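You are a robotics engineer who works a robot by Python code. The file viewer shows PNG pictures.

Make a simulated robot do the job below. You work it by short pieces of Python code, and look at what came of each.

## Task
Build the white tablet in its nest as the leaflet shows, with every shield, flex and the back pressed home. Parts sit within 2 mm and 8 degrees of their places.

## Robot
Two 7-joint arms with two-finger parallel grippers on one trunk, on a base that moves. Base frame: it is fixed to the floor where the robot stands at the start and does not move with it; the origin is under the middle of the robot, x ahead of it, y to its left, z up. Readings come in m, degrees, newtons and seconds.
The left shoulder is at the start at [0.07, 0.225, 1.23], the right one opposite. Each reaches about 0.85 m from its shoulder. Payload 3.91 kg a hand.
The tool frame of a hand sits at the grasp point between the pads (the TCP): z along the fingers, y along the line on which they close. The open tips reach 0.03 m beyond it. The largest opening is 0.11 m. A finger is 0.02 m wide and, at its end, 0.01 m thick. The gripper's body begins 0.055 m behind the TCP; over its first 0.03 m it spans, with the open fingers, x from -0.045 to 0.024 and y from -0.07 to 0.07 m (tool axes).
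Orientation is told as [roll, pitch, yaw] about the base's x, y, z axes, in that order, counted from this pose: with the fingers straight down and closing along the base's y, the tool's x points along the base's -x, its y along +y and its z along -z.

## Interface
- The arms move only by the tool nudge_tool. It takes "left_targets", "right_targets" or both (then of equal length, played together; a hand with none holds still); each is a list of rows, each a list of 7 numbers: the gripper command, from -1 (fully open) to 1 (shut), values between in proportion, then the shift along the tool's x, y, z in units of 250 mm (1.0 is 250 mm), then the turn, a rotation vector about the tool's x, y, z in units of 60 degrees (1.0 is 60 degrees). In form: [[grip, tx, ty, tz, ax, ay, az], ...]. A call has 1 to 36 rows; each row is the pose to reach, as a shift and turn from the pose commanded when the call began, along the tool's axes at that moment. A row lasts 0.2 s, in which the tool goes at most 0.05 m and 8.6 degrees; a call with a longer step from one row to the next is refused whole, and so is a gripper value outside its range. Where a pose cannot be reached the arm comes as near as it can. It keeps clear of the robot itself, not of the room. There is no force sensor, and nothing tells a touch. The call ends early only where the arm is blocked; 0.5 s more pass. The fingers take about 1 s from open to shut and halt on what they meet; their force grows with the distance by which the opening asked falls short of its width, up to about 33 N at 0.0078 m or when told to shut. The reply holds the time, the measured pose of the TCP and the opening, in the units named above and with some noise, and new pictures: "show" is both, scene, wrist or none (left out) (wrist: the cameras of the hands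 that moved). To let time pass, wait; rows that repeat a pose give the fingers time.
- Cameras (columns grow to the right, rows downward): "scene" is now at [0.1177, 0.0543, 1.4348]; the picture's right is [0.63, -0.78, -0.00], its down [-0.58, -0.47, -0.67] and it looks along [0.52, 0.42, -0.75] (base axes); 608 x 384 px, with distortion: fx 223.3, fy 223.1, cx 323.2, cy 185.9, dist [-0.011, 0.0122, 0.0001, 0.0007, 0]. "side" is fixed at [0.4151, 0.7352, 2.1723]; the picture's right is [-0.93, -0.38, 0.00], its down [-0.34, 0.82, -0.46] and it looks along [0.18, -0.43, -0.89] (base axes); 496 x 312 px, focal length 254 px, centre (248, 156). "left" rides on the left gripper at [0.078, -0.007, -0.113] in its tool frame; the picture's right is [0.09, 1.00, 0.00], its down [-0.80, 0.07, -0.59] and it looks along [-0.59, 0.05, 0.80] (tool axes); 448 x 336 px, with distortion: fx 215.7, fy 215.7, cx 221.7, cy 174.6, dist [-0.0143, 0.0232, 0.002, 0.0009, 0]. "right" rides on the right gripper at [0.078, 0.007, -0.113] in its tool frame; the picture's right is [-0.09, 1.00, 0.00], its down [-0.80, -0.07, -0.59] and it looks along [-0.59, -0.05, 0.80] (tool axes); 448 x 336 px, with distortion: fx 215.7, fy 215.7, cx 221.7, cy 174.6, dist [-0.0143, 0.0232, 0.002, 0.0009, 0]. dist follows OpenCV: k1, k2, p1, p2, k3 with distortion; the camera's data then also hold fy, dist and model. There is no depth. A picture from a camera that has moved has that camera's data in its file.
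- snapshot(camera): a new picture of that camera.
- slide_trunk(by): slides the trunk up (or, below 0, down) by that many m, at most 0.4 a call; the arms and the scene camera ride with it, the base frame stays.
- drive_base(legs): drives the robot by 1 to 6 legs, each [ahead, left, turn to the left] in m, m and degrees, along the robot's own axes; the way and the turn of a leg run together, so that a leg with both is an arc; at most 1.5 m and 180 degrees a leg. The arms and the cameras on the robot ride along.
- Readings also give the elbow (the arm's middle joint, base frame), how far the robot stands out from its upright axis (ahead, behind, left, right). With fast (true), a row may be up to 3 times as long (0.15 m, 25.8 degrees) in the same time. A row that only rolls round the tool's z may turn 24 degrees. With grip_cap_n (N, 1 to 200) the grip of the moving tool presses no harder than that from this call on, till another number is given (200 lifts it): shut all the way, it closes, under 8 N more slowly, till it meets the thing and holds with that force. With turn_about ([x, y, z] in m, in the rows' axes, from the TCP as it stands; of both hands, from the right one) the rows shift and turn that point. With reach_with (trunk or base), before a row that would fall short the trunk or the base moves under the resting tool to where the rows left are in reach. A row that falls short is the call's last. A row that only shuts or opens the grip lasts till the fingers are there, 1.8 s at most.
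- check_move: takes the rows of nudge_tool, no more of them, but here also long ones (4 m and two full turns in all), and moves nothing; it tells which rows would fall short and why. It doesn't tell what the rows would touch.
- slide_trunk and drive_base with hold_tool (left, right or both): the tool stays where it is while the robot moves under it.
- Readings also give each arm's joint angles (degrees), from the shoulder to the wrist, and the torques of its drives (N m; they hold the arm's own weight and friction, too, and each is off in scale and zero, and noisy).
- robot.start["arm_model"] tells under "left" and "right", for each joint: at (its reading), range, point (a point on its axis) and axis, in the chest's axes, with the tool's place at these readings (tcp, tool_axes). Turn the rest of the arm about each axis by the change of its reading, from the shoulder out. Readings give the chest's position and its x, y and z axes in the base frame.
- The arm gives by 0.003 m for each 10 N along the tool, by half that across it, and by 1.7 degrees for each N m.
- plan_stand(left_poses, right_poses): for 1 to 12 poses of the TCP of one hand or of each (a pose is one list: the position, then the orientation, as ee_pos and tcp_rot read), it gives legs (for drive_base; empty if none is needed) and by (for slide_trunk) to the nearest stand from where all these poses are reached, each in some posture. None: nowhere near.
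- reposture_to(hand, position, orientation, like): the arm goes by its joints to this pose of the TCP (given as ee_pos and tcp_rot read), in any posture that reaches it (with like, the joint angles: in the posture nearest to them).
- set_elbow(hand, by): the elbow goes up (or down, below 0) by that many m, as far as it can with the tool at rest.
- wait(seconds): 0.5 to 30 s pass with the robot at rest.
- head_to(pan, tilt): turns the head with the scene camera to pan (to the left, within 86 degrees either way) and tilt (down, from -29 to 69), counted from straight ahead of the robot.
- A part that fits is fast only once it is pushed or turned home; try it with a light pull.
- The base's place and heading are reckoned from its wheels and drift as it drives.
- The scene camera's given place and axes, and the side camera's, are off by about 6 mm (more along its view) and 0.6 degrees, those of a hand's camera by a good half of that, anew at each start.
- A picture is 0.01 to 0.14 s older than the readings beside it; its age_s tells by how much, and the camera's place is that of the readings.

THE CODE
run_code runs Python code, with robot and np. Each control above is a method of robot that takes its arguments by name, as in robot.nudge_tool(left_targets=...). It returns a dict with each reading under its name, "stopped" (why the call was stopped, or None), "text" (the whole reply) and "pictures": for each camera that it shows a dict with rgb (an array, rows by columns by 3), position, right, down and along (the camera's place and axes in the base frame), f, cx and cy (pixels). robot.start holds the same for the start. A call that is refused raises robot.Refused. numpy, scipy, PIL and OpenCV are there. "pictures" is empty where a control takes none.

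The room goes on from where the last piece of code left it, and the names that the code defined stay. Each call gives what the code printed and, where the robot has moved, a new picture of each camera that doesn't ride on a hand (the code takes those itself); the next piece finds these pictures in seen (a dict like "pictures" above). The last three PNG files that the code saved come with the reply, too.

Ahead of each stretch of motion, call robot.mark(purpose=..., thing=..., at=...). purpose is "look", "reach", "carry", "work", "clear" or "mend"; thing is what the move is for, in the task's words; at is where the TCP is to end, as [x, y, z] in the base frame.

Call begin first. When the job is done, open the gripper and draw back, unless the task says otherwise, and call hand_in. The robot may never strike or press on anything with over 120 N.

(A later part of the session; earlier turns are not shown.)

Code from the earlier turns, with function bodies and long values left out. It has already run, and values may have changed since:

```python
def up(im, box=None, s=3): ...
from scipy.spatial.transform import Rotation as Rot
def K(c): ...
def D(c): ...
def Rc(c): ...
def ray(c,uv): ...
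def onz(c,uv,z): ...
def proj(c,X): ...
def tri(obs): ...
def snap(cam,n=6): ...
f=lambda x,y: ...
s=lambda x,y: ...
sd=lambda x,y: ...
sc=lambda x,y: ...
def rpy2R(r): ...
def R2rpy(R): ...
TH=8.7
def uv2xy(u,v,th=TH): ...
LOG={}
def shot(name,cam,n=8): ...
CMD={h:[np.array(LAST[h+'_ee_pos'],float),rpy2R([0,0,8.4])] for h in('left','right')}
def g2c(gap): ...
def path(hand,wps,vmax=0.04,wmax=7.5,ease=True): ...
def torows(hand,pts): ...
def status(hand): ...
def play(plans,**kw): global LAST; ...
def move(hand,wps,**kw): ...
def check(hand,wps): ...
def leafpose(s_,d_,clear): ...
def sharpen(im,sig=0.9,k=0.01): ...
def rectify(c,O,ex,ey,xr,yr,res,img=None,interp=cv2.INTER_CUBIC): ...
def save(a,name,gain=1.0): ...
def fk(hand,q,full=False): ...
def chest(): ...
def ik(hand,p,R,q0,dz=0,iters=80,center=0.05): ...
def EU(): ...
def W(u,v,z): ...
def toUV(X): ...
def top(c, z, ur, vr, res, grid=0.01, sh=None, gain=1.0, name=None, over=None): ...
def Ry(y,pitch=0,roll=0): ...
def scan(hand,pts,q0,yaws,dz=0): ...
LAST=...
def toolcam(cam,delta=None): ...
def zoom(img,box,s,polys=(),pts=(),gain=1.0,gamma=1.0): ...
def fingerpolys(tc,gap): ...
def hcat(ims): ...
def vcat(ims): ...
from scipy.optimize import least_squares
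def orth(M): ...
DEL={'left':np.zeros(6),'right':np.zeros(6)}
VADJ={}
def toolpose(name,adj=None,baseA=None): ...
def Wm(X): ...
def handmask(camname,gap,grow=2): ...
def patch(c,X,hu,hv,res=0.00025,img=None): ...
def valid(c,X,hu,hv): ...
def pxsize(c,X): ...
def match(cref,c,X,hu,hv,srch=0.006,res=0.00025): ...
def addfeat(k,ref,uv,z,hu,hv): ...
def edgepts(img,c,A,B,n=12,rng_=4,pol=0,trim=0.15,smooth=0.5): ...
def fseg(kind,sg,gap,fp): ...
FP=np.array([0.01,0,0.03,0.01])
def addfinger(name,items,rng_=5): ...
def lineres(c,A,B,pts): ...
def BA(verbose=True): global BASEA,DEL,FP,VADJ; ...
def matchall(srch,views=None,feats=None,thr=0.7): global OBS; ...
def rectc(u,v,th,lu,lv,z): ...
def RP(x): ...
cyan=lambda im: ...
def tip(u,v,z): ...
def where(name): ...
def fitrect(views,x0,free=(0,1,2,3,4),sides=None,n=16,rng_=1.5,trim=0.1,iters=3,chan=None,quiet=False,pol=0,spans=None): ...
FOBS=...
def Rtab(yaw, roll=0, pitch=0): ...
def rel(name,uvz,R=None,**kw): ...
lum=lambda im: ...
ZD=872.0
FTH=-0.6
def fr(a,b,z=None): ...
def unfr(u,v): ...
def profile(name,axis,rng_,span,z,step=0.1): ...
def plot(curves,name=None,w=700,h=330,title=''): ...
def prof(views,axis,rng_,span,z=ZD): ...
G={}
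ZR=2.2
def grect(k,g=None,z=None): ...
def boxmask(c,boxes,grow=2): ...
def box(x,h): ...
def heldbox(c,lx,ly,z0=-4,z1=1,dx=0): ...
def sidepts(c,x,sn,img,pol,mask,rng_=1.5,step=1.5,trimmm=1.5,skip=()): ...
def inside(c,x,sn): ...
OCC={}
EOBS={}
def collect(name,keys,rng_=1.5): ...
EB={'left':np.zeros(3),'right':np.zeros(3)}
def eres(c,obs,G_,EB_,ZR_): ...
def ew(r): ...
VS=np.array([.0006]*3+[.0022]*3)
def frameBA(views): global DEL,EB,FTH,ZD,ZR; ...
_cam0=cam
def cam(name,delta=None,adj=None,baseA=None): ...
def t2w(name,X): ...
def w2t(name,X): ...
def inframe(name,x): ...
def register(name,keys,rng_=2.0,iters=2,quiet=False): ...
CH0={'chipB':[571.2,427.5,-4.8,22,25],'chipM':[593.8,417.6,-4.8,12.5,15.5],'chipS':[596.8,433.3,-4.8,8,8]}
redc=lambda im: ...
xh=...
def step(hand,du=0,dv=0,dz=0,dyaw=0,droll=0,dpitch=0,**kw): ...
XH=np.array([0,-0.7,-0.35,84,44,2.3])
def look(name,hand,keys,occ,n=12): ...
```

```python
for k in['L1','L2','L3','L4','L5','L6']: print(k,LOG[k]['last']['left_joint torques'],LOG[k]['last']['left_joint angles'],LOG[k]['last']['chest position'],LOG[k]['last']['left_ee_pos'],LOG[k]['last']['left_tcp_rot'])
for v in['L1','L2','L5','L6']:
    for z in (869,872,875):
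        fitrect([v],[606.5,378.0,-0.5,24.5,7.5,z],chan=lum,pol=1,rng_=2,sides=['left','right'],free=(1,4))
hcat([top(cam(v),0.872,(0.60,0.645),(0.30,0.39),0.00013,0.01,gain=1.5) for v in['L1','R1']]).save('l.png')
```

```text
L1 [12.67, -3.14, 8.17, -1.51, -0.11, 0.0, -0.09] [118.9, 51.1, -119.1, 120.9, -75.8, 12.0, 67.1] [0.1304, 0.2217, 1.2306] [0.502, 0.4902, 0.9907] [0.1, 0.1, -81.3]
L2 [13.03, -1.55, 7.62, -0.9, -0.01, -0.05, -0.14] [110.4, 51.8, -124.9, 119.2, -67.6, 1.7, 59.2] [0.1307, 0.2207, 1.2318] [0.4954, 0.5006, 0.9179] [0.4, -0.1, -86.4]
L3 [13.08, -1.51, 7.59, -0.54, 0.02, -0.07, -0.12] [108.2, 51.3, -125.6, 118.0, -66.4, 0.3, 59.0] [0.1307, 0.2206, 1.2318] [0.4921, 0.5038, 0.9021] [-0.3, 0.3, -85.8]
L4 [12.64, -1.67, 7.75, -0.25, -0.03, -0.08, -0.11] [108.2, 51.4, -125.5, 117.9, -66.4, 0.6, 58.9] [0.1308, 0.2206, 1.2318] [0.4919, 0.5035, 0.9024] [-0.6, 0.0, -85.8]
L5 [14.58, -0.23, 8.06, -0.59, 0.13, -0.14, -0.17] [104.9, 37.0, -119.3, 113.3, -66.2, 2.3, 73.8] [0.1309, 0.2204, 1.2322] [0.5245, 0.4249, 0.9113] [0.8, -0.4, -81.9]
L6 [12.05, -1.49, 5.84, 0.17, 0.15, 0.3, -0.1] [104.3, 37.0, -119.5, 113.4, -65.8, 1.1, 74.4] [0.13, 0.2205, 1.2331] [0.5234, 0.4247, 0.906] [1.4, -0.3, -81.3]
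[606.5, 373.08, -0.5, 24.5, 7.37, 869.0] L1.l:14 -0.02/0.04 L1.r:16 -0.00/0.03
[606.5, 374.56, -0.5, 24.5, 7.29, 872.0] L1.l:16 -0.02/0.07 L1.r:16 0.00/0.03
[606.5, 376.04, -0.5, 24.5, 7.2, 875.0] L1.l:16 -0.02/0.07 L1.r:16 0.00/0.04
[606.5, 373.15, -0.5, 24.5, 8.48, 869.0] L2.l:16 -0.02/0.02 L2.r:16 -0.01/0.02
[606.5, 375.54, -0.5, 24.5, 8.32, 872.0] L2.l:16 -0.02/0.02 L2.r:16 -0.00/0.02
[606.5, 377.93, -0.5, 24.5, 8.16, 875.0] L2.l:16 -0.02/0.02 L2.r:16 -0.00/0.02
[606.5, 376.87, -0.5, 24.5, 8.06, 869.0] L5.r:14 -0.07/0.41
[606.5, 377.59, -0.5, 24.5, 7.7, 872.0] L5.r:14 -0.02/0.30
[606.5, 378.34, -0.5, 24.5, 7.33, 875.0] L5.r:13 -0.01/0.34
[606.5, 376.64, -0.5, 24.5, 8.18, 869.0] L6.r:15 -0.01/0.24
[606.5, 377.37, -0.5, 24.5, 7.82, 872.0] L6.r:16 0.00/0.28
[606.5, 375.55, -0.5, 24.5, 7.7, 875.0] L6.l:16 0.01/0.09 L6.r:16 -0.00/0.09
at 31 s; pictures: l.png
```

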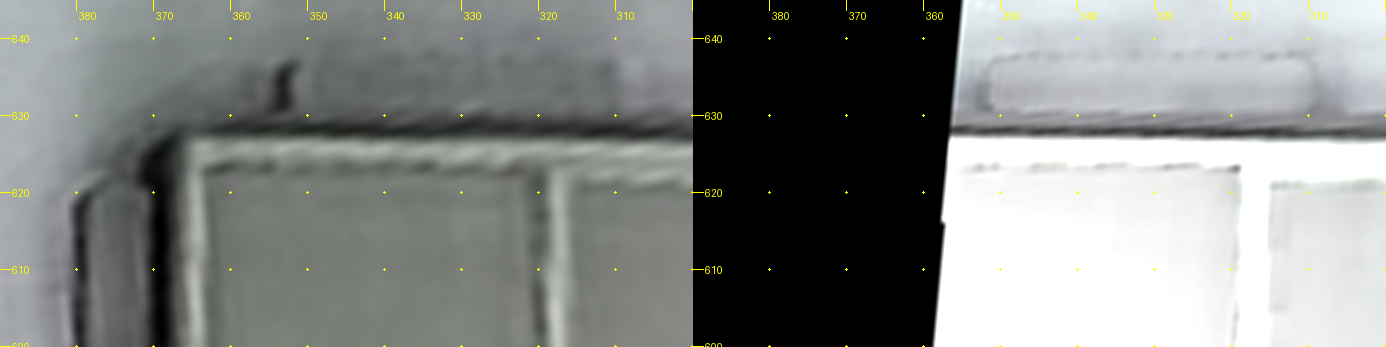

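```python
# pad edge positions (lateral) per opening, as apparent y on the nominal pad plane
tc=toolcam('left',DEL['left'])
def padmeas(name,kind,sg,img=None):
    p=LOG[name];tc=toolcam(p['cam'],DEL[p['cam']]);A,B=fseg(kind,sg,p['gap'],FP)
    pts,st=edgepts(lum(p['rgbf']),tc,A,B,14,1.5);e=lineres(tc,A,B,pts);return '%.2f/%.2f(%d)'%(np.median(e),np.median(np.abs(e-np.median(e)))*1.5,np.median(st))
for n_ in['A_left','B_left','leaf1','leaf2','leaf3','leaf4','leaf5','L1','L2','L3','L4','L5','L6']:
    print(n_,LOG[n_]['gap'],[padmeas(n_,k,sg) for k in('tip','far') for sg in(-1,1)])
ims=[]
for n_ in['L3','L6']:
    pl=fingerpolys(toolcam('left',DEL['left']),LOG[n_]['gap'])
    ims.append(hcat([zoom(LOG[n_]['rgbf'],(130,118,185,170),12,pl,gamma=.55),zoom(LOG[n_]['rgbf'],(265,128,320,180),12,pl,gamma=.55)]))
vcat(ims).save('l.png')
```

```text
A_left 0.1099 ['-0.13/0.14(26)', '-0.10/0.06(40)', '-0.11/0.08(37)', '0.20/0.08(35)']
B_left 0.1099 ['-0.03/0.05(28)', '-0.15/0.08(58)', '-0.15/0.03(41)', '0.13/0.04(53)']
leaf1 0.1099 ['0.02/0.15(49)', '-0.15/0.09(58)', '-0.06/0.04(35)', '0.17/0.37(19)']
leaf2 0.1099 ['-0.01/0.06(66)', '-0.18/0.04(69)', '-0.31/0.36(10)', '0.06/0.44(11)']
leaf3 0.1099 ['-0.04/0.07(61)', '-0.16/0.08(67)', '-0.06/0.28(40)', '0.11/0.08(64)']
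leaf4 0.1099 ['0.00/0.05(63)', '-0.13/0.09(53)', '-0.08/0.19(34)', '0.17/0.05(19)']
leaf5 0.1099 ['-0.01/0.18(46)', '-0.15/0.06(60)', '-0.07/0.04(67)', '0.08/0.08(56)']
L1 0.1099 ['-0.02/0.04(50)', '-0.09/0.06(24)', '0.08/0.28(5)', '0.10/0.06(33)']
L2 0.0958 ['-0.00/0.18(11)', '-0.14/0.08(8)', '0.05/0.09(31)', '-0.13/0.09(17)']
L3 0.09 ['-0.15/0.67(2)', '1.48/0.06(13)', '-0.01/0.12(19)', '-0.05/0.10(12)']
L4 0.0834 ['-1.37/0.63(18)', '-1.08/0.15(6)', '0.00/0.14(18)', '-0.19/0.13(10)']
L5 0.0834 ['-1.33/0.53(15)', '-1.05/0.11(9)', '0.08/0.11(37)', '-0.14/0.14(12)']
L6 0.0834 ['-1.43/0.52(15)', '-1.07/0.14(9)', '0.14/0.15(32)', '-0.20/0.13(11)']
at 31 s; pictures: l.png
```

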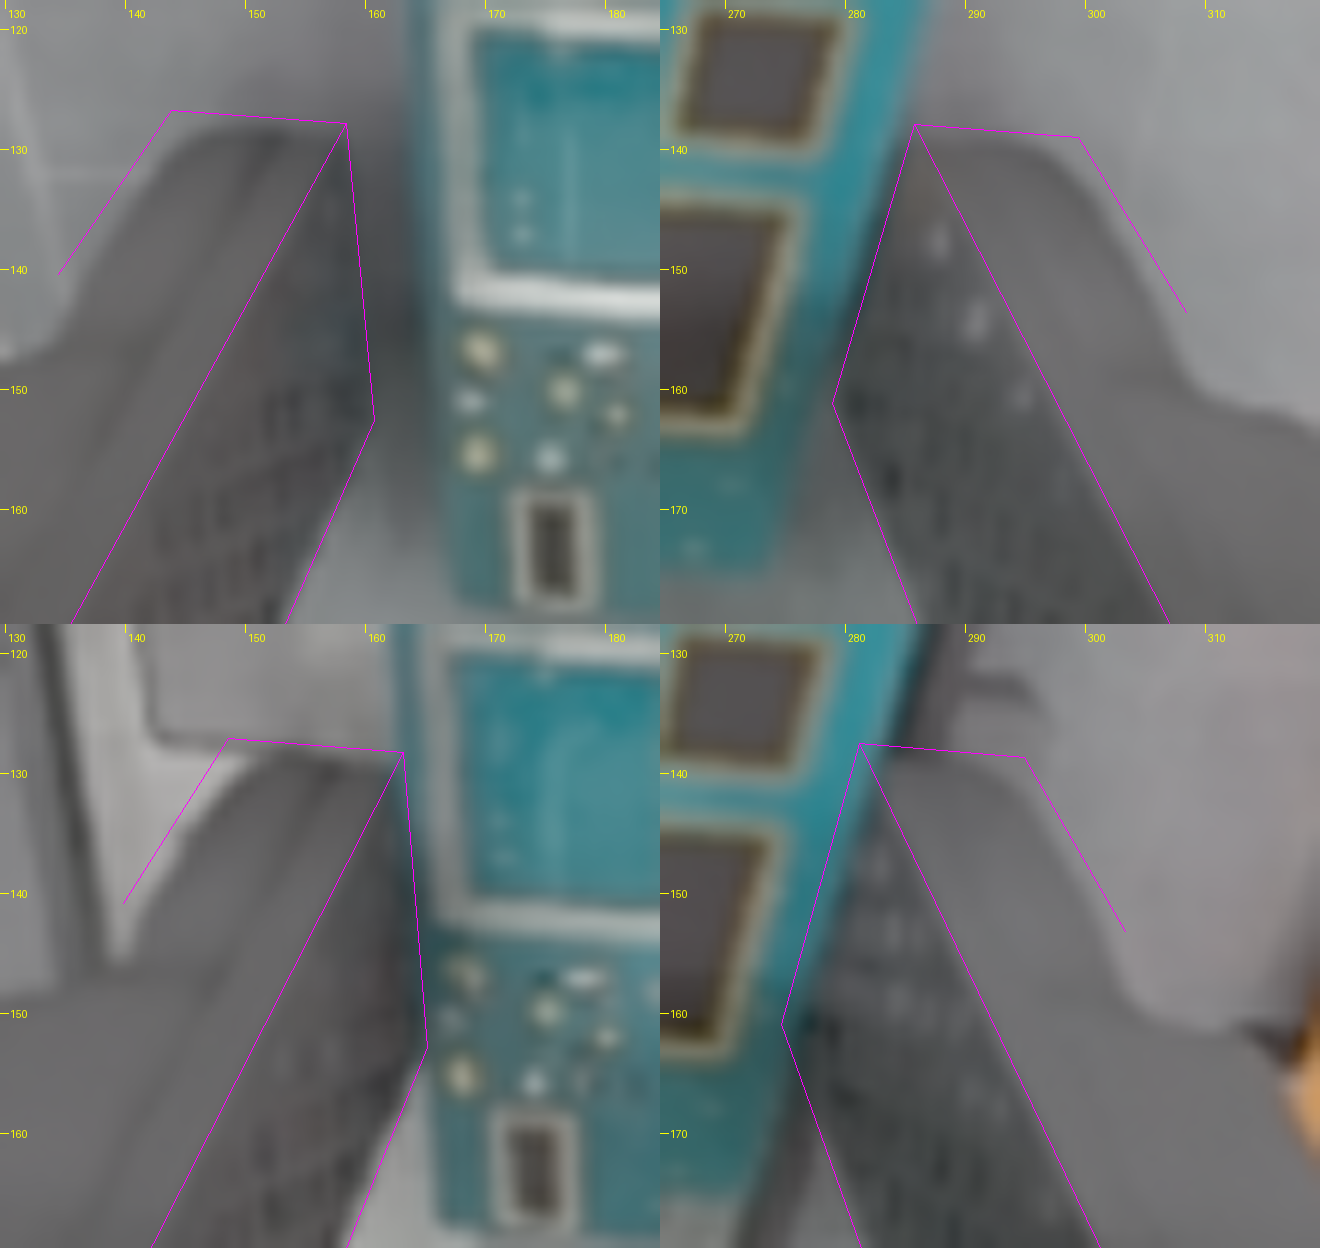

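```python
def addfinger(name,items,rng_=1.5):
    global FOBS
    p=LOG[name];tc=toolcam(p['cam'],DEL[p['cam']])
    for kind,sg in items:
        A,B=fseg(kind,sg,p['gap'],FP);pts,st=edgepts(lum(p['rgbf']),tc,A,B,10,rng_)
        e=lineres(tc,A,B,pts);ok=(np.abs(e-np.median(e))<0.3)&(st>8)
        FOBS=[o for o in FOBS if not(o[5]==name and o[1]==kind and o[2]==sg)]
        if ok.sum()>=6: FOBS.append((p['cam'],kind,sg,p['gap'],pts[ok],name))
ALL4=[(k,sg) for k in('tip','far') for sg in(-1,1)]
for n_ in['A_left','B_left','leaf4','leaf5','L1','L2']: addfinger(n_,ALL4)
for n_ in['L3','L4','L5','L6']:
    FOBS=[o for o in FOBS if o[5]!=n_];addfinger(n_,[('far',-1),('far',1)])
obsL=[o for o in FOBS if o[0]=='left']
for e_ in[0,0.5,1.0,1.5]:
    def res(x):
        d=DEL['left'].copy();d[:3]=x[:3]/1e3;d[3:]+=x[4:7]/1e3;d[0]=DEL['left'][0];tc=toolcam('left',d);fp=[x[3]/1e3,e_/1e3,0.03,0.01]
        return np.r_[ew([lineres(tc,*fseg(o[1],o[2],o[3],fp),o[4]) for o in obsL]),x[4:7]/1.5,x[0]]
    s_=least_squares(res,np.r_[0,DEL['left'][1:3]*1e3,9.7,0,0,0]);print(e_,round(2*s_.cost,1),s_.x.round(2))
```

```text
0 71.6 [ 0.    0.13  4.45  9.49 -0.17  0.78 -1.3 ]
0.5 46.6 [ 0.    0.05  3.19 10.39 -0.23  0.56 -1.28]
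1.0 47.1 [ 0.   -0.02  1.93 11.29 -0.29  0.36 -1.25]
1.5 71.6 [ 0.   -0.09  0.66 12.19 -0.33  0.17 -1.22]
at 31 s; pictures: none, as the robot has not moved
```

```python
move('left',[step('left',0,0,2.9,0,0,-0.4,n=2,hold=1)])
look('L7','left',['M','B','J','RIM'],lambda c:[heldbox(c,46,85)])
print(inframe('L7',XH),G['M'],LAST['left_joint torques'])
for k,x in {'chipB':[7.8,5.5,0,20.6,24.5],'chipM':[31.1,-2.5,0,11.4,14.4]}.items(): fitrect(['T:L7'],x+[2.3],chan=lum,pol=-1,rng_=1.5)
```

```text
left t 31.3 ee [0.5215 0.4254 0.9072] [1.2, -0.4, -81.3] gap 0.0834 err mm [-0.2 -0.4  0.7] deg [ 0.1  -0.05 -0.04] q [104.4, 37.2, -119.4, 113.8, -66.0, 1.2, 74.6] elbow [0.3795, 0.6527, 1.2855] chest z 1.2321 stopped None
L7 adj [ 1.3  -0.12 -0.17] [-0.05  0.02  0.14] B.f 0.00 B.n 0.07 J.f 0.01 J.n 0.06 J.l -0.11 RIM.f 0.01 RIM.n -0.17 RIM.l 0.08
L7 tip uvz [580.55 341.27 877.05] rpy [  1.13  -0.44 -89.9 ] gap 0.0834 cmd tip [580.65 341.72 876.55]
(array([ 7.9636378 , 64.66121654,  0.23880472,  7.39842352]), array([8.06312225, 8.39466984, 6.73372479, 6.4021772 ])) [ 9.1768711  65.43497717 84.30382401 44.48849762] [14.26, -0.46, 7.75, -0.75, 0.08, -0.07, -0.14]
[8.13, 5.31, -0.46, 20.77, 24.57, 2.3] T:L7.f:16 -0.00/0.07 T:L7.r:16 0.02/0.09 T:L7.n:16 0.02/0.20 T:L7.l:16 -0.03/0.14
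[31.02, -2.77, -0.22, 11.54, 14.52, 2.3] T:L7.f:16 0.02/0.06 T:L7.r:16 0.00/0.15 T:L7.n:16 -0.03/0.05 T:L7.l:16 0.00/0.05
at 31 s; pictures: scene, side
```

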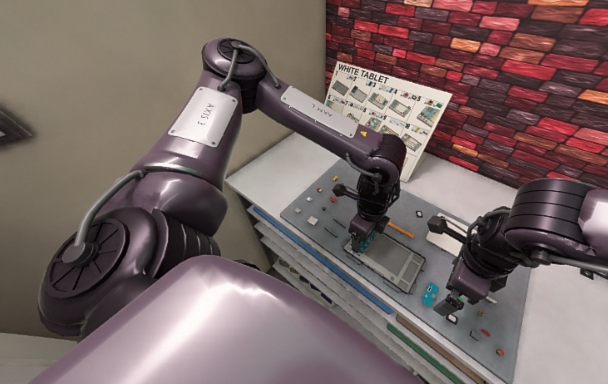

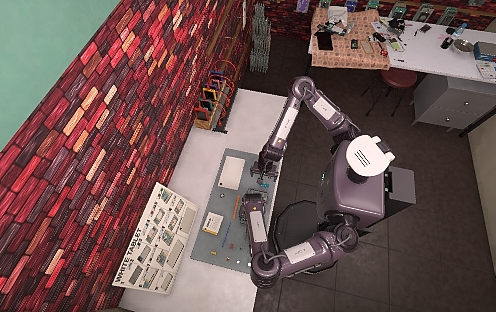

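```python
move('left',[step('left',1.2,0.8,0,-0.2,n=1,hold=1)])
look('L8','left',['M','B','J','RIM'],lambda c:[heldbox(c,46,85)])
print(inframe('L8',XH),G['M'],LAST['left_joint torques'])
```

```text
left t 31.9 ee [0.5232 0.4267 0.9063] [1.1, -0.4, -81.3] gap 0.0834 err mm [ 0.5 -0.1 -0.2] deg [0.09 0.05 0.16] q [104.4, 37.2, -119.4, 113.4, -66.0, 1.4, 74.3] elbow [0.3795, 0.6527, 1.2855] chest z 1.2321 stopped None
L8 adj [ 0.   -1.02 -0.04] [-0.03  0.05  0.13] B.f 0.07 B.n 0.01 J.f 0.02 J.n 0.06 J.l -0.05 RIM.f -0.04 RIM.n -0.06 RIM.l 0.07
L8 tip uvz [582.09 342.03 877.37] rpy [  1.07  -0.42 -89.9 ] gap 0.0834 cmd tip [581.85 342.52 876.55]
(array([ 9.50286159, 65.42522726,  0.23475293,  7.72503246]), array([8.3502258 , 8.66971091, 7.09983913, 6.78035401])) [ 9.1768711  65.43497717 84.30382401 44.48849762] [14.89, -0.45, 7.79, -0.96, 0.0, -0.03, -0.14]
at 32 s; pictures: scene, side
```

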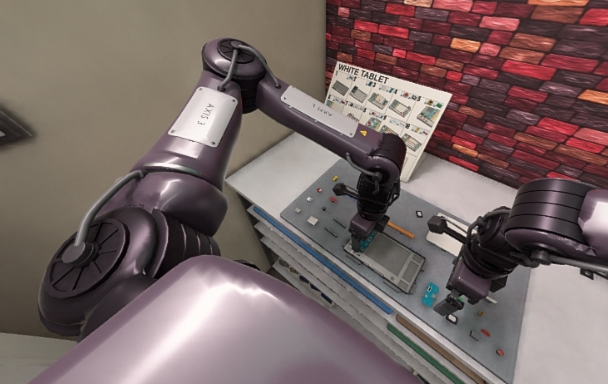

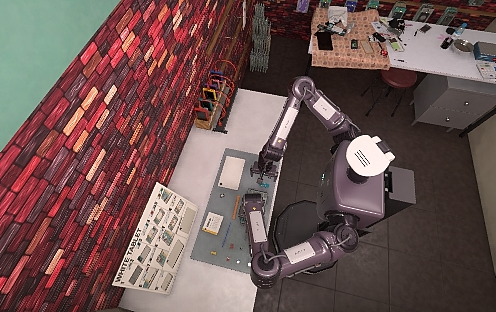

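```python
move('left',[step('left',-0.3,0,-0.3,-0.2,n=1,hold=2)])
robot.mark(purpose='clear',thing='main board',at=list(CMD['left'][0]))
move('left',[dict(g=g2c(0.091))])
look('L9','left',['B','J','RIM'],lambda c:[box(grect('M',z=ZD+1.5),2)])
up(LOG['L9']['rgb'],(110,50,350,200),5).save('l.png')
for k,x in {'chipB':[8.23,6.12,0,20.6,24.5],'chipM':[31.13,-1.95,0,11.4,14.4],'chipS':[33.2,13.9,0,7.7,7.7]}.items():
    y=fitrect(['L9'],[*fr(G['M'][0]+x[0],G['M'][1]+x[1]),FTH,x[3],x[4],ZD+0.2],chan=lum,pol=-1,rng_=2);print(unfr(y[0],y[1])-G['M'][:2]-x[:2])
```

```text
left t 32.9 ee [0.5232 0.4272 0.906 ] [1.2, -0.5, -81.8] gap 0.0834 err mm [ 0.8  0.5 -0.2] deg [ 0.   -0.06 -0.14] q [104.4, 37.3, -119.4, 113.4, -65.9, 1.4, 73.7] elbow [0.3795, 0.6527, 1.2855] chest z 1.2322 stopped None
left t 33.7 ee [0.5219 0.4266 0.9071] [1.3, -0.5, -81.8] gap 0.0913 err mm [-0.5 -0.1  0.9] deg [ 0.02 -0.16 -0.14] q [104.4, 37.5, -119.5, 113.6, -65.8, 1.3, 73.6] elbow [0.3792, 0.6533, 1.2853] chest z 1.2322 stopped None
L9 adj [-0.2  -0.53  0.3 ] [-0.29  0.06  0.14] B.f -0.05 B.n -0.16 B.l -0.38 J.f -0.03 J.n 0.06 J.l -0.07 RIM.f -0.08 RIM.n -0.19 RIM.l 0.21
L9 tip uvz [580.95 342.76 877.06] rpy [  1.05  -0.78 -90.36] gap 0.0913 cmd tip [581.55 342.52 876.25]
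[589.33, 347.73, -0.6, 20.44, 24.28, 872.15] L9.f:16 0.01/0.06 L9.r:16 0.01/0.13 L9.n:16 0.02/0.14 L9.l:16 0.01/0.08
[-0.68554273  0.31456518]
[611.96, 339.67, -0.18, 11.4, 14.39, 872.15] L9.f:16 -0.01/0.06 L9.r:16 -0.03/0.07 L9.n:16 -0.02/0.03 L9.l:16 -0.02/0.08
[-0.88583373  0.51415357]
[614.1, 355.39, -0.12, 7.64, 7.56, 872.15] L9.f:16 -0.00/0.04 L9.r:16 -0.01/0.03 L9.n:16 0.03/0.04 L9.l:16 -0.02/0.08
[-0.94362312  0.409511  ]
at 34 s; pictures: scene, side, l.png
```

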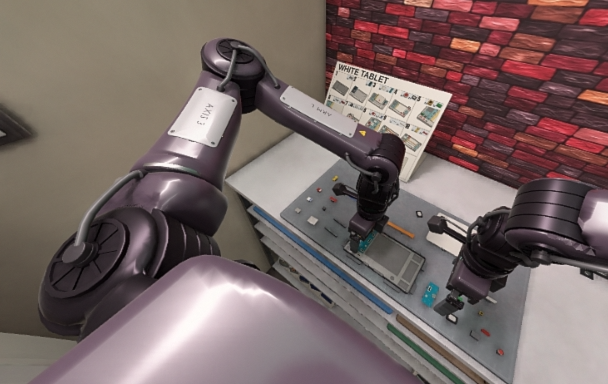

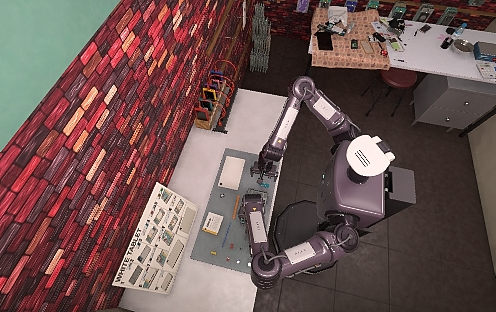

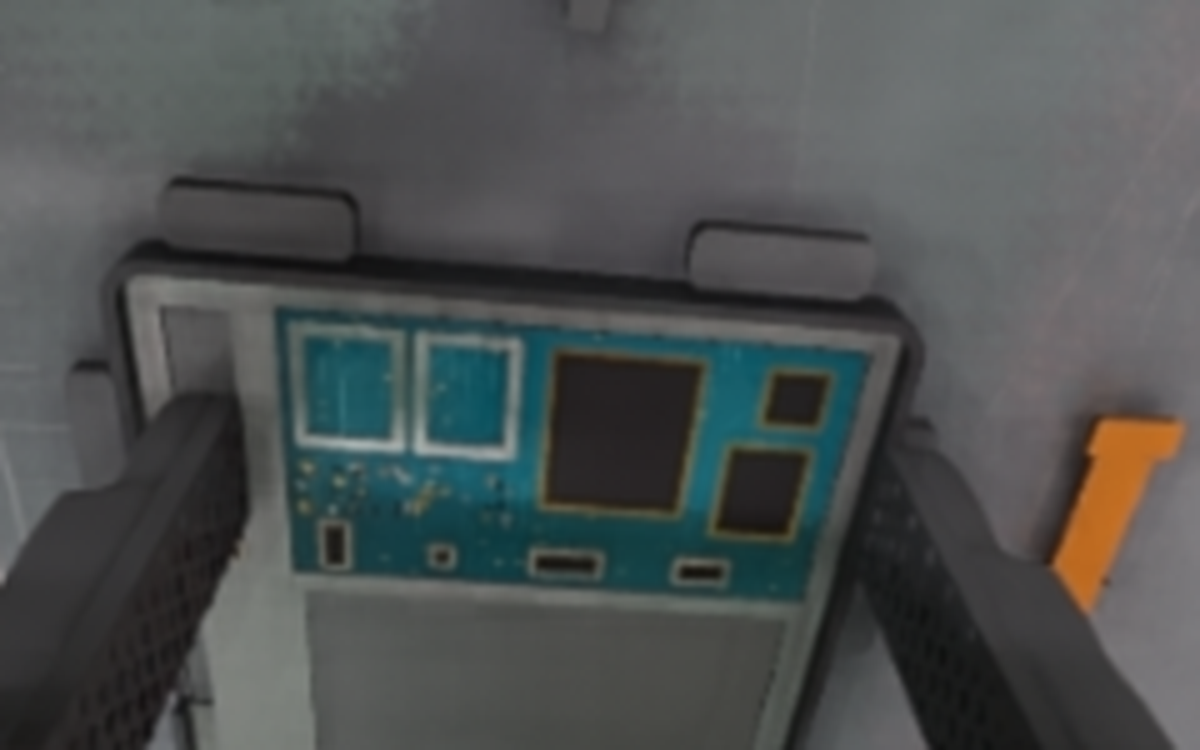

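```python
im=top(cam('L9'),ZD/1e3,(0.512,0.635),(0.305,0.38),0.00012,0.01,over=[RP(grect('M',G['M']+[0,0,3,3]))],gain=1.5)
im2=top(cam('L9'),ZD/1e3,(0.512,0.635),(0.305,0.38),0.00012,0.01,gain=1.5,sh=(0.5,0.05))
hcat([im,im2]).save('l.png')
y=fitrect(['L9'],grect('M'),chan=cyan,pol=1,rng_=1,n=40);print(unfr(y[0],y[1])-G['M'][:2])
y=fitrect(['L9'],grect('M'),chan=redc,pol=-1,rng_=1,n=40);print(unfr(y[0],y[1])-G['M'][:2])
```

```text
[581.17, 341.81, -0.74, 82.91, 43.7, 871.95] L9.f:40 0.02/0.11 L9.r:39 0.01/0.36 L9.n:40 -0.07/0.17 L9.l:40 0.00/0.18
[-0.55706682  0.44711711]
[581.47, 341.68, -0.6, 83.43, 44.34, 871.95] L9.f:40 -0.02/0.07 L9.r:40 0.04/0.14 L9.n:40 -0.03/0.09 L9.l:40 -0.00/0.10
[-0.2585089   0.32067305]
at 34 s; pictures: l.png
```

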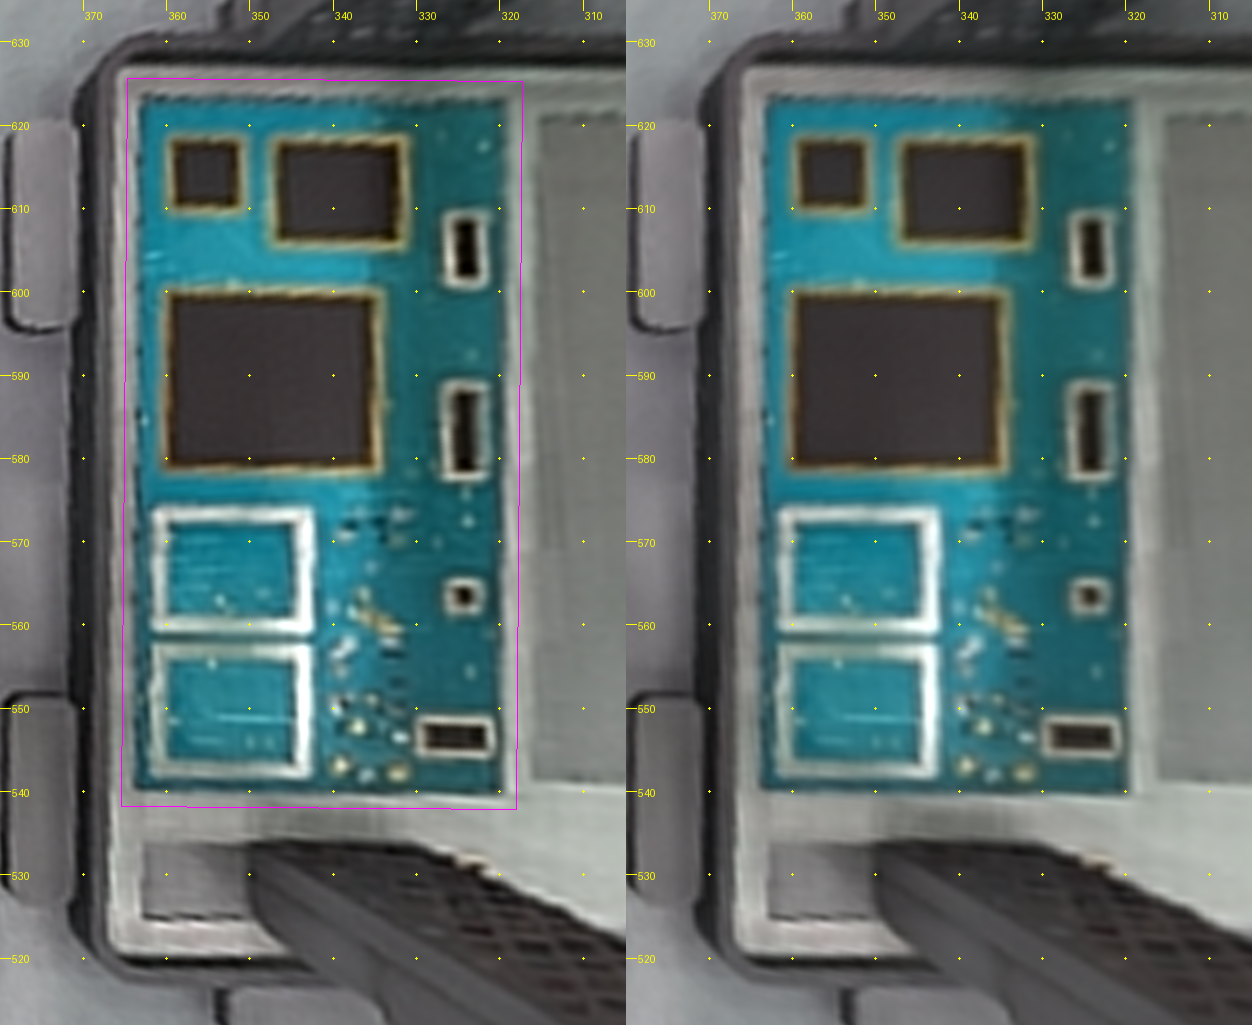

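```python
FP=np.array([0.0099,0.00075,0.0293,0.0099])
for h in DEL: DEL[h][2]-=0.0023;DEL[h][0]+=0.0009
ZD+=2.3
def fseg(kind,sg,gap,fp):
    w,e,zt,wn=fp;y=sg*(gap/2+e)
    return {'tip':([w,y,zt],[-w,y,zt]),'far':([-w,y,zt],[-w,y,-0.005]),'end':([wn,y+sg*.001,zt],[wn,y+sg*.006,zt])}[kind]
for n_ in['leaf3','leaf5','B_left','L1','R1','R2','B_right']:
    addfinger(n_,[('end',-1),('end',1)],2)
for n_ in['R1','R2','B_right','A_right']: addfinger(n_,ALL4)
FV=['B_left','B_right','R1','R2','L1','L5','L9']
for it in range(2):
    for v in FV: collect(v,{'L9':['B','J','RIM']}.get(v,list(G)),2.0 if it==0 else 1.3)
    import io,contextlib
    buf=io.StringIO()
    with contextlib.redirect_stdout(buf): frameBA(FV)
print('\n'.join(l[:200 if i<2 else 60] if i!=1 else l for i,l in enumerate(buf.getvalue().split('\n'))))
import collections
d=collections.defaultdict(list)
for h,kind,sg,gap,pts,nm in FOBS: d[h,kind,sg].append(round(float(np.median(lineres(toolcam(h,DEL[h]),*fseg(kind,sg,gap,FP),pts))),2))
print(dict(d))
xbat=fitrect(['L1','leaf5','B_right'],[759,404,-5,80,96,879.5],free=(0,1,2,3,4,5),chan=lum,pol=1,rng_=3)
```

```text
FTH -0.42 ZD 873.43 ZR 1.16 {'left': ([-0.02, -0.01, -0.03], [0.11, -0.11, 1.91], [-0.1, -0.35, 0.06]), 'right': ([0.02, -0.22, 0.03], [-1.93, -1.1, -1.24], [-0.25, -0.19, -0.01])}
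{'M': [9.33, 66.29, 84.55, 44.43], 'B': [9.24, -7.55, 80.55, 96.53], 'SF': [43.27, -75.36, 16.72, 22.58], 'S': [1.27, -75.3, 56.54, 22.68], 'SN': [-40.6, -75.27, 16.7, 22.58], 'J': [-43.46, 80.28, 9.71, 14.61], 'X': [-43.5, 64.22, 7.55, 7.93], 'RIM': [1.28, 0.08, 107.08, 183.94]}
B_left [0.19 0.89 2.26] [ 0.03 -0.22 -0.  ] M.f 0.23 M.r 0.0
B_right [-0.26 -0.13 -0.56] [-0.04 -0.12 -0.01] M.f 0.51 M.r
R1 [-0.07  0.71 -0.21] [-0.08 -0.01  0.1 ] M.f -0.06 M.r -0.
R2 [0.02 0.11 0.2 ] [ 0.02 -0.01 -0.  ] SF.f 0.00 SF.r -0.01
L1 [-0.08 -0.96 -0.76] [-0.03  0.05 -0.01] M.f -0.10 M.r 0.0
L5 [0.14 0.01 0.12] [ 0.03 -0.06 -0.07] M.l -0.18 B.f 0.05 B
L9 [ 0.04 -0.67  0.19] [-0.25  0.01  0.09] B.f -0.01 B.n -0.

{('left', 'tip', -1): [-0.08, -0.16, -0.08, -0.03, -0.05, -0.06, -0.13], ('left', 'tip', 1): [0.04, 0.11, 0.06, 0.09, 0.06, 0.13, 0.13], ('left', 'far', -1): [0.17, 0.08, 0.08, 0.16, 0.13, 0.14, 0.02, -0.02, 0.05, 0.11], ('left', 'far', 1): [-0.03, -0.08, -0.03, -0.14, -0.11, -0.21, -0.04, -0.15, -0.1, -0.12], ('left', 'end', -1): [-0.14, -0.31, -0.21], ('left', 'end', 1): [-1.39, 0.42, 0.37, 0.25], ('right', 'end', 1): [0.1, 0.1, 0.13], ('right', 'end', -1): [-0.47, -0.25], ('right', 'tip', -1): [-0.27, -0.11, -0.08, -0.09], ('right', 'tip', 1): [0.12, 0.12, 0.12, 0.1], ('right', 'far', -1): [0.34, 0.22, 0.27], ('right', 'far', 1): [-0.18, -0.13, -0.14, -0.18]}
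[760.77, 405.34, -4.6, 80.43, 97.13, 878.04] L1.f:13 0.02/0.02 L1.r:16 -0.10/0.07 L1.n:16 -0.07/0.09 L1.l:12 0.82/0.03 leaf5.f:16 -0.03/0.10 leaf5.r:9 0.46/0.05 leaf5.l:14 -0.08/0.06 B_right.r:14 0.08/0.05 B_right.n:12 0.35/0.04 B_right.l:3 -0.19/0.05
at 34 s; pictures: none, as the robot has not moved
```

```python
register('L6',['M','B','J','RIM']);where('L6');register('L9',['B','J','RIM'])
def goto(hand,u,v,z,yaw,roll=0,pitch=0,**kw):
    R=Rtab(yaw,roll,pitch);return dict(p=Wm(np.array([u,v,z])/1e3)-R@[0,0,.03],R=R,**kw)
def arc(hand,w,lift=22,n0=1,down=8,nend=1,**kw):
    """up, over and down to waypoint w"""
    pc=CMD[hand][0];d=(w['p']-pc)*[1,1,0];zt=max(pc[2]+lift/1e3,w['p'][2]+down/1e3)
    L=np.linalg.norm(d);e=d/max(L,1e-9)
    a=dict(p=pc+[0,0,min(0.010,zt-pc[2])],n=n0)
    b=dict(w,p=np.r_[(w['p']-e*min(.008,L*.15))[:2],zt if zt-w['p'][2]<0.015 else w['p'][2]+0.015],v=0.035)
    a2=dict(p=np.r_[(pc+e*min(.012,L*.15))[:2],zt])
    return [a,a2,b,dict(w,n=nend,v=0.015,hold=1)]
robot.mark(purpose='reach',thing='battery',at=list(tip(760.8,405.3,877)))
move('left',arc('left',goto('left',760.8,405.3,894,-184.6,g=-1.0)))
shot('L10','left',12);where('L10')
up(LOG['L10']['rgb'],(70,0,390,220),4).save('l.png')
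xbat=fitrect(['L10'],xbat,chan=lum,pol=1,rng_=3)
```

```text
L6 adj [-0.53  0.37  0.24] [-0.03  0.02  0.08] B.f 0.03 B.n 0.08 J.f -0.09 J.n -0.02 J.l -0.08 RIM.f 0.01 RIM.n -0.07 RIM.l 0.08
L6 tip uvz [582.28 341.12 876.7 ] rpy [  1.26  -0.44 -89.93] gap 0.0834 cmd tip [580.65 341.72 873.65]
L9 adj [ 0.05 -0.67  0.19] [-0.24  0.02  0.09] B.f -0.01 B.n -0.06 B.l -0.23 J.f -0.03 J.n 0.01 J.l -0.02 RIM.f -0.05 RIM.n -0.10 RIM.l 0.14
left t 37.5 ee [0.6911 0.516  0.9231] [0.3, -0.1, -176.0] gap 0.1086 err mm [ 0.4  0.3 -0.9] deg [-0.31  0.08 -0.1 ] q [103.9, 23.4, -126.8, 67.6, -65.0, 23.3, -49.0] elbow [0.4197, 0.5969, 1.289] chest z 1.2303 stopped None
L10 tip uvz [760.69 407.44 893.13] rpy [  0.21  -0.15 175.16] gap 0.1086 cmd tip [760.8 405.3 894. ]
[760.6, 406.65, -4.94, 80.39, 96.1, 878.04] L10.f:16 0.01/0.18 L10.r:16 -0.00/0.06 L10.n:16 -0.01/0.12 L10.l:16 -0.01/0.13
at 37 s; pictures: scene, side, l.png
```

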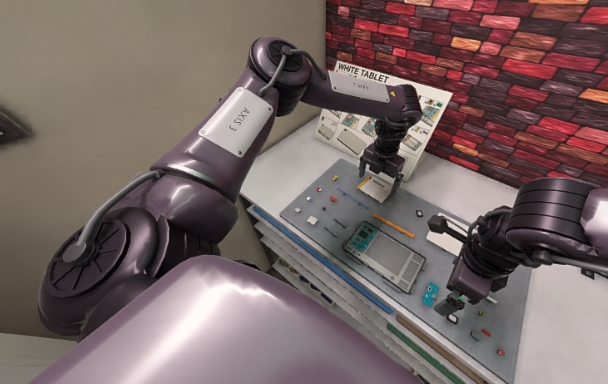

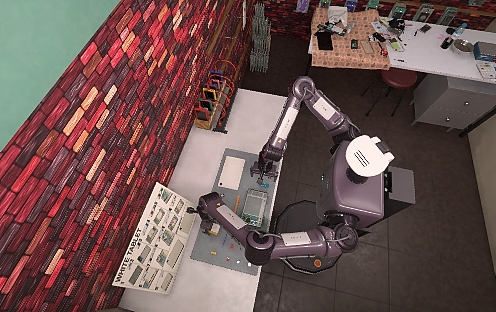

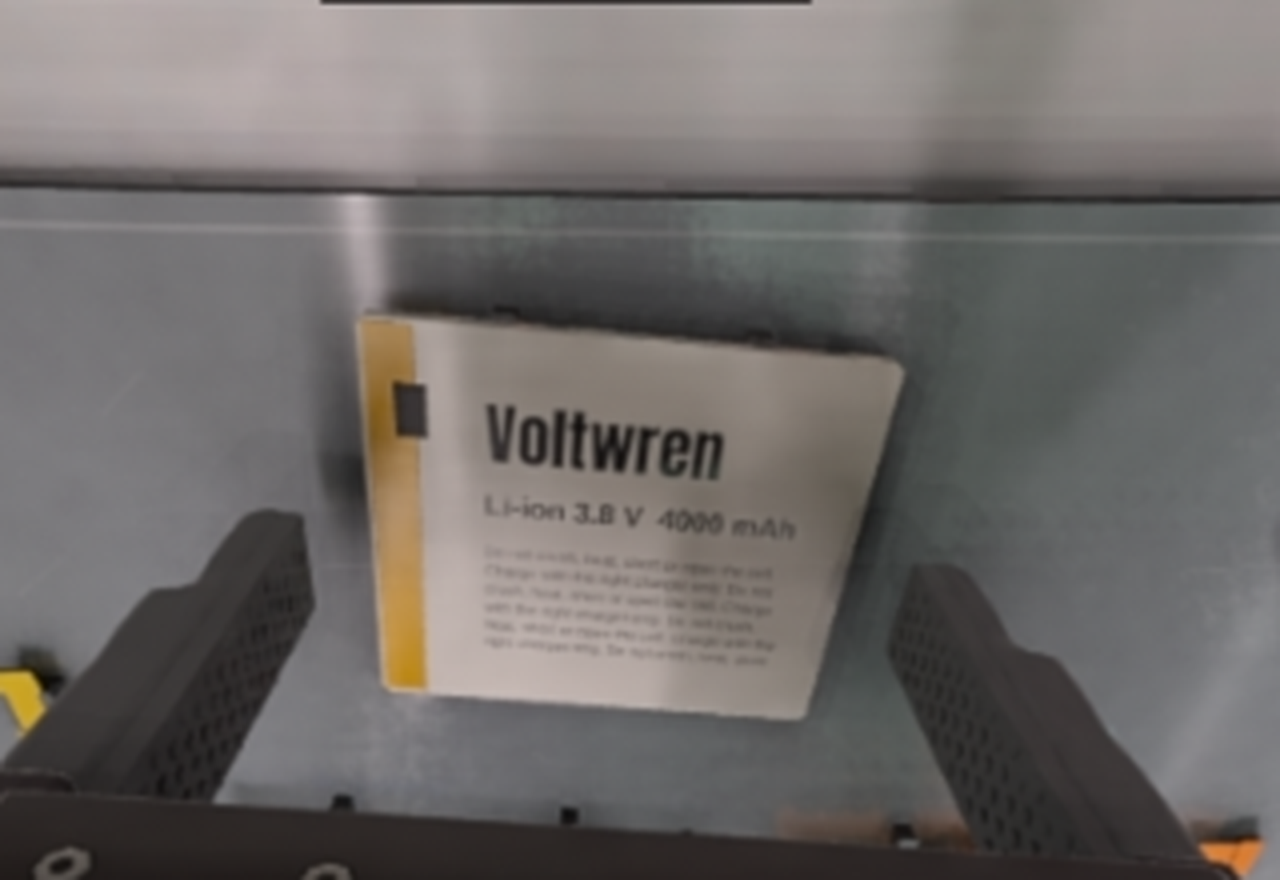

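```python
move('left',[rel('L10',[760.6,406.65,875.9],Rtab(-184.94),g=g2c(0.103),v=0.009,hold=1)])
shot('L11','left',10);where('L11')
x=fitrect(['T:L11'],[0,0,0,80.2,96.0,2.3],free=(0,1,2,5),chan=lum,pol=1,rng_=3)
x=fitrect(['T:L10'],[0,0,0,80.2,96.0,-15],free=(0,1,2,5),chan=lum,pol=1,rng_=3)
```

```text
left t 38.3 ee [0.6899 0.5139 0.9065] [-0.2, 0.3, -176.0] gap 0.1055 err mm [-0.8 -0.9 -0.3] deg [-0.   -0.15 -0.  ] q [102.0, 23.0, -127.0, 67.2, -63.5, 21.8, -48.4] elbow [0.4245, 0.5953, 1.2781] chest z 1.2303 stopped None
L11 tip uvz [761.28 405.45 876.5 ] rpy [ -0.21   0.35 175.16] gap 0.1055 cmd tip [760.71 404.51 876.77]
[0.3, 0.45, -0.2, 80.2, 96.0, 1.82] T:L11.f:16 -0.19/0.30 T:L11.r:16 0.07/0.05 T:L11.n:16 -0.11/0.09 T:L11.l:16 0.06/0.11
[0.11, -0.68, -0.06, 80.2, 96.0, -14.95] T:L10.f:16 0.01/0.19 T:L10.r:16 -0.01/0.10 T:L10.n:16 -0.01/0.11 T:L10.l:16 -0.01/0.12
at 38 s; pictures: scene, side
```

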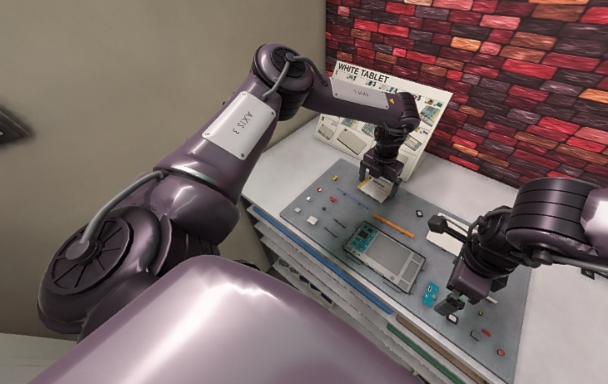

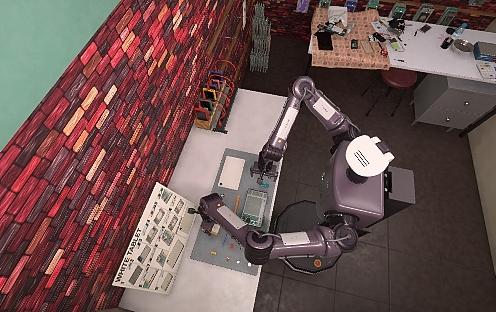

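```python
move('left',[step('left',0,0.3,-0.6),dict(g=1.0)],grip_cap_n=12)
shot('L12','left',10);where('L12')
XH=fitrect(['T:L12'],[0,0,0,80.2,96.0,2.3],free=(0,1,2,5),chan=lum,pol=1,rng_=2)
```

```text
left t 40.2 ee [0.6903 0.5152 0.9052] [0.0, 0.1, -176.1] gap 0.0955 err mm [-0.4  0.1 -1. ] deg [-0.21  0.04 -0.1 ] q [101.9, 22.9, -127.0, 66.7, -63.5, 22.2, -48.8] elbow [0.4254, 0.5913, 1.2758] chest z 1.2302 stopped None
L12 tip uvz [761.35 404.84 877.44] rpy [  0.02   0.05 175.08] gap 0.0955 cmd tip [760.71 404.81 876.17]
[0.41, -0.04, -0.09, 80.2, 96.0, 2.5] T:L12.f:16 -0.04/0.19 T:L12.r:9 0.02/0.05 T:L12.n:16 -0.03/0.12 T:L12.l:9 0.06/0.12
at 40 s; pictures: scene, side
```

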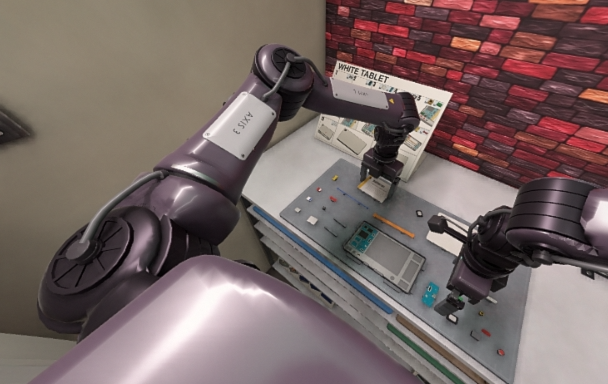

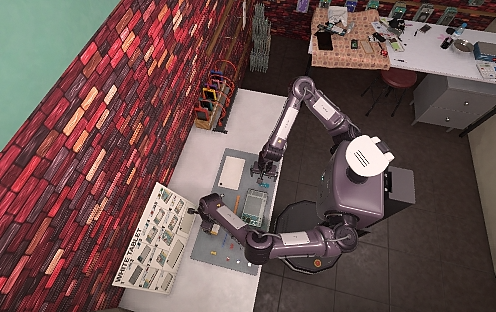

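```python
tg=grect('B')
robot.mark(purpose='carry',thing='battery',at=list(tip(tg[0],tg[1],876)))
wl=arc('left',goto('left',tg[0]-0.4,tg[1],ZD+9,-180+FTH,g=1.0),lift=16)
play({'left':path('left',wl),'right':path('right',[goto('right',565,15,920,-90,v=0.03)])})
def bat_occ(c): return [heldbox(c,81,97,-3,2)]
look('L13','left',['M','S','SF','SN','RIM'],bat_occ)
XH=fitrect(['T:L13'],XH,free=(0,1,2,5),chan=lum,pol=1,rng_=1.5)
print(inframe('L13',XH),G['B'])
up(LOG['L13']['rgb'],(70,20,390,220),4).save('l.png')
shot('R3','right',12);where('R3')
up(LOG['R3']['rgb'],(100,0,360,170),5).save('r.png')
```

```text
Traceback (most recent call last):
  File "code46", line 5, in <module>
    play({'left':path('left',wl),'right':path('right',[goto('right',565,15,920,-90,v=0.03)])})
                                                       ~~~~^^^^^^^^^^^^^^^^^^^^^^^^^^^^^^^
TypeError: goto() got multiple values for argument 'v'
at 40 s; pictures: none, as the robot has not moved
```

```python
def goto(hand,u_,v_,z_,yaw,roll=0,pitch=0,**kw):
    R=Rtab(yaw,roll,pitch);return dict(p=Wm(np.array([u_,v_,z_])/1e3)-R@[0,0,.03],R=R,**kw)
play({'left':path('left',wl),'right':path('right',[goto('right',565,15,920,-90,v=0.03)])})
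def bat_occ(c): return [heldbox(c,81,97,-3,2)]
look('L13','left',['M','S','SF','SN','RIM'],bat_occ)
XH=fitrect(['T:L13'],XH,free=(0,1,2,5),chan=lum,pol=1,rng_=1.5)
print(inframe('L13',XH),G['B'])
up(LOG['L13']['rgb'],(70,20,390,220),4).save('l.png')
shot('R3','right',12);where('R3')
up(LOG['R3']['rgb'],(100,0,360,170),5).save('r.png')
```

```text
left t 43.1 ee [0.5333 0.3542 0.9121] [0.1, 0.0, -172.0] gap 0.0955 err mm [-0.2  1.1 -0.3] deg [-0.1  -0.01 -0.28] q [101.8, 24.6, -113.9, 107.8, -68.7, 4.3, -8.5] elbow [0.4192, 0.5995, 1.2821] chest z 1.2302 stopped None
right t 43.1 ee [0.5557 0.0977 0.9505] [-0.1, -0.2, -81.4] gap 0.1099 err mm [-0.5 -2.6  0.5] deg [-0.21  0.07 -0.1 ] q [119.3, 41.9, -127.8, 120.6, -64.7, 9.8, -106.6] elbow [0.4623, -0.1519, 1.3333] chest z 1.2302 stopped None
L13 adj [-1.17 -0.12  1.27] [-0.1   0.05  0.15] M.f -0.14 M.n -0.54 M.l 0.49 S.f -0.16 S.r 0.01 S.n -0.02 S.l -0.04 SF.f -0.07 SF.r 0.01 SF.n -0.09 SF.l -0.14 SN.f -0.13 SN.n 0.16 SN.l -0.04 RIM.f 0.27 RIM.r -0.15 RIM.n -0.09 RIM.l -0.44
L13 tip uvz [580.75 268.86 882.35] rpy [  0.17  -0.04 179.4 ] gap 0.0955 cmd tip [580.78 268.39 882.43]
[-0.06, 0.07, -0.12, 80.2, 96.0, 1.9] T:L13.f:16 -0.04/0.08 T:L13.r:10 0.07/0.21 T:L13.n:16 -0.05/0.17 T:L13.l:9 0.11/0.30
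(array([ 8.74389492, -7.00229178, -0.2998729 , 10.81325814]), array([10.64334253, 10.92973267, 10.98317376, 10.69678361])) [ 9.2361123  -7.54608964 80.55089756 96.53247088]
R3 tip uvz [563.46  12.28 921.55] rpy [ -0.07  -0.18 -90.04] gap 0.1099 cmd tip [565.  15. 920.]
at 43 s; pictures: scene, side, l.png, r.png
```

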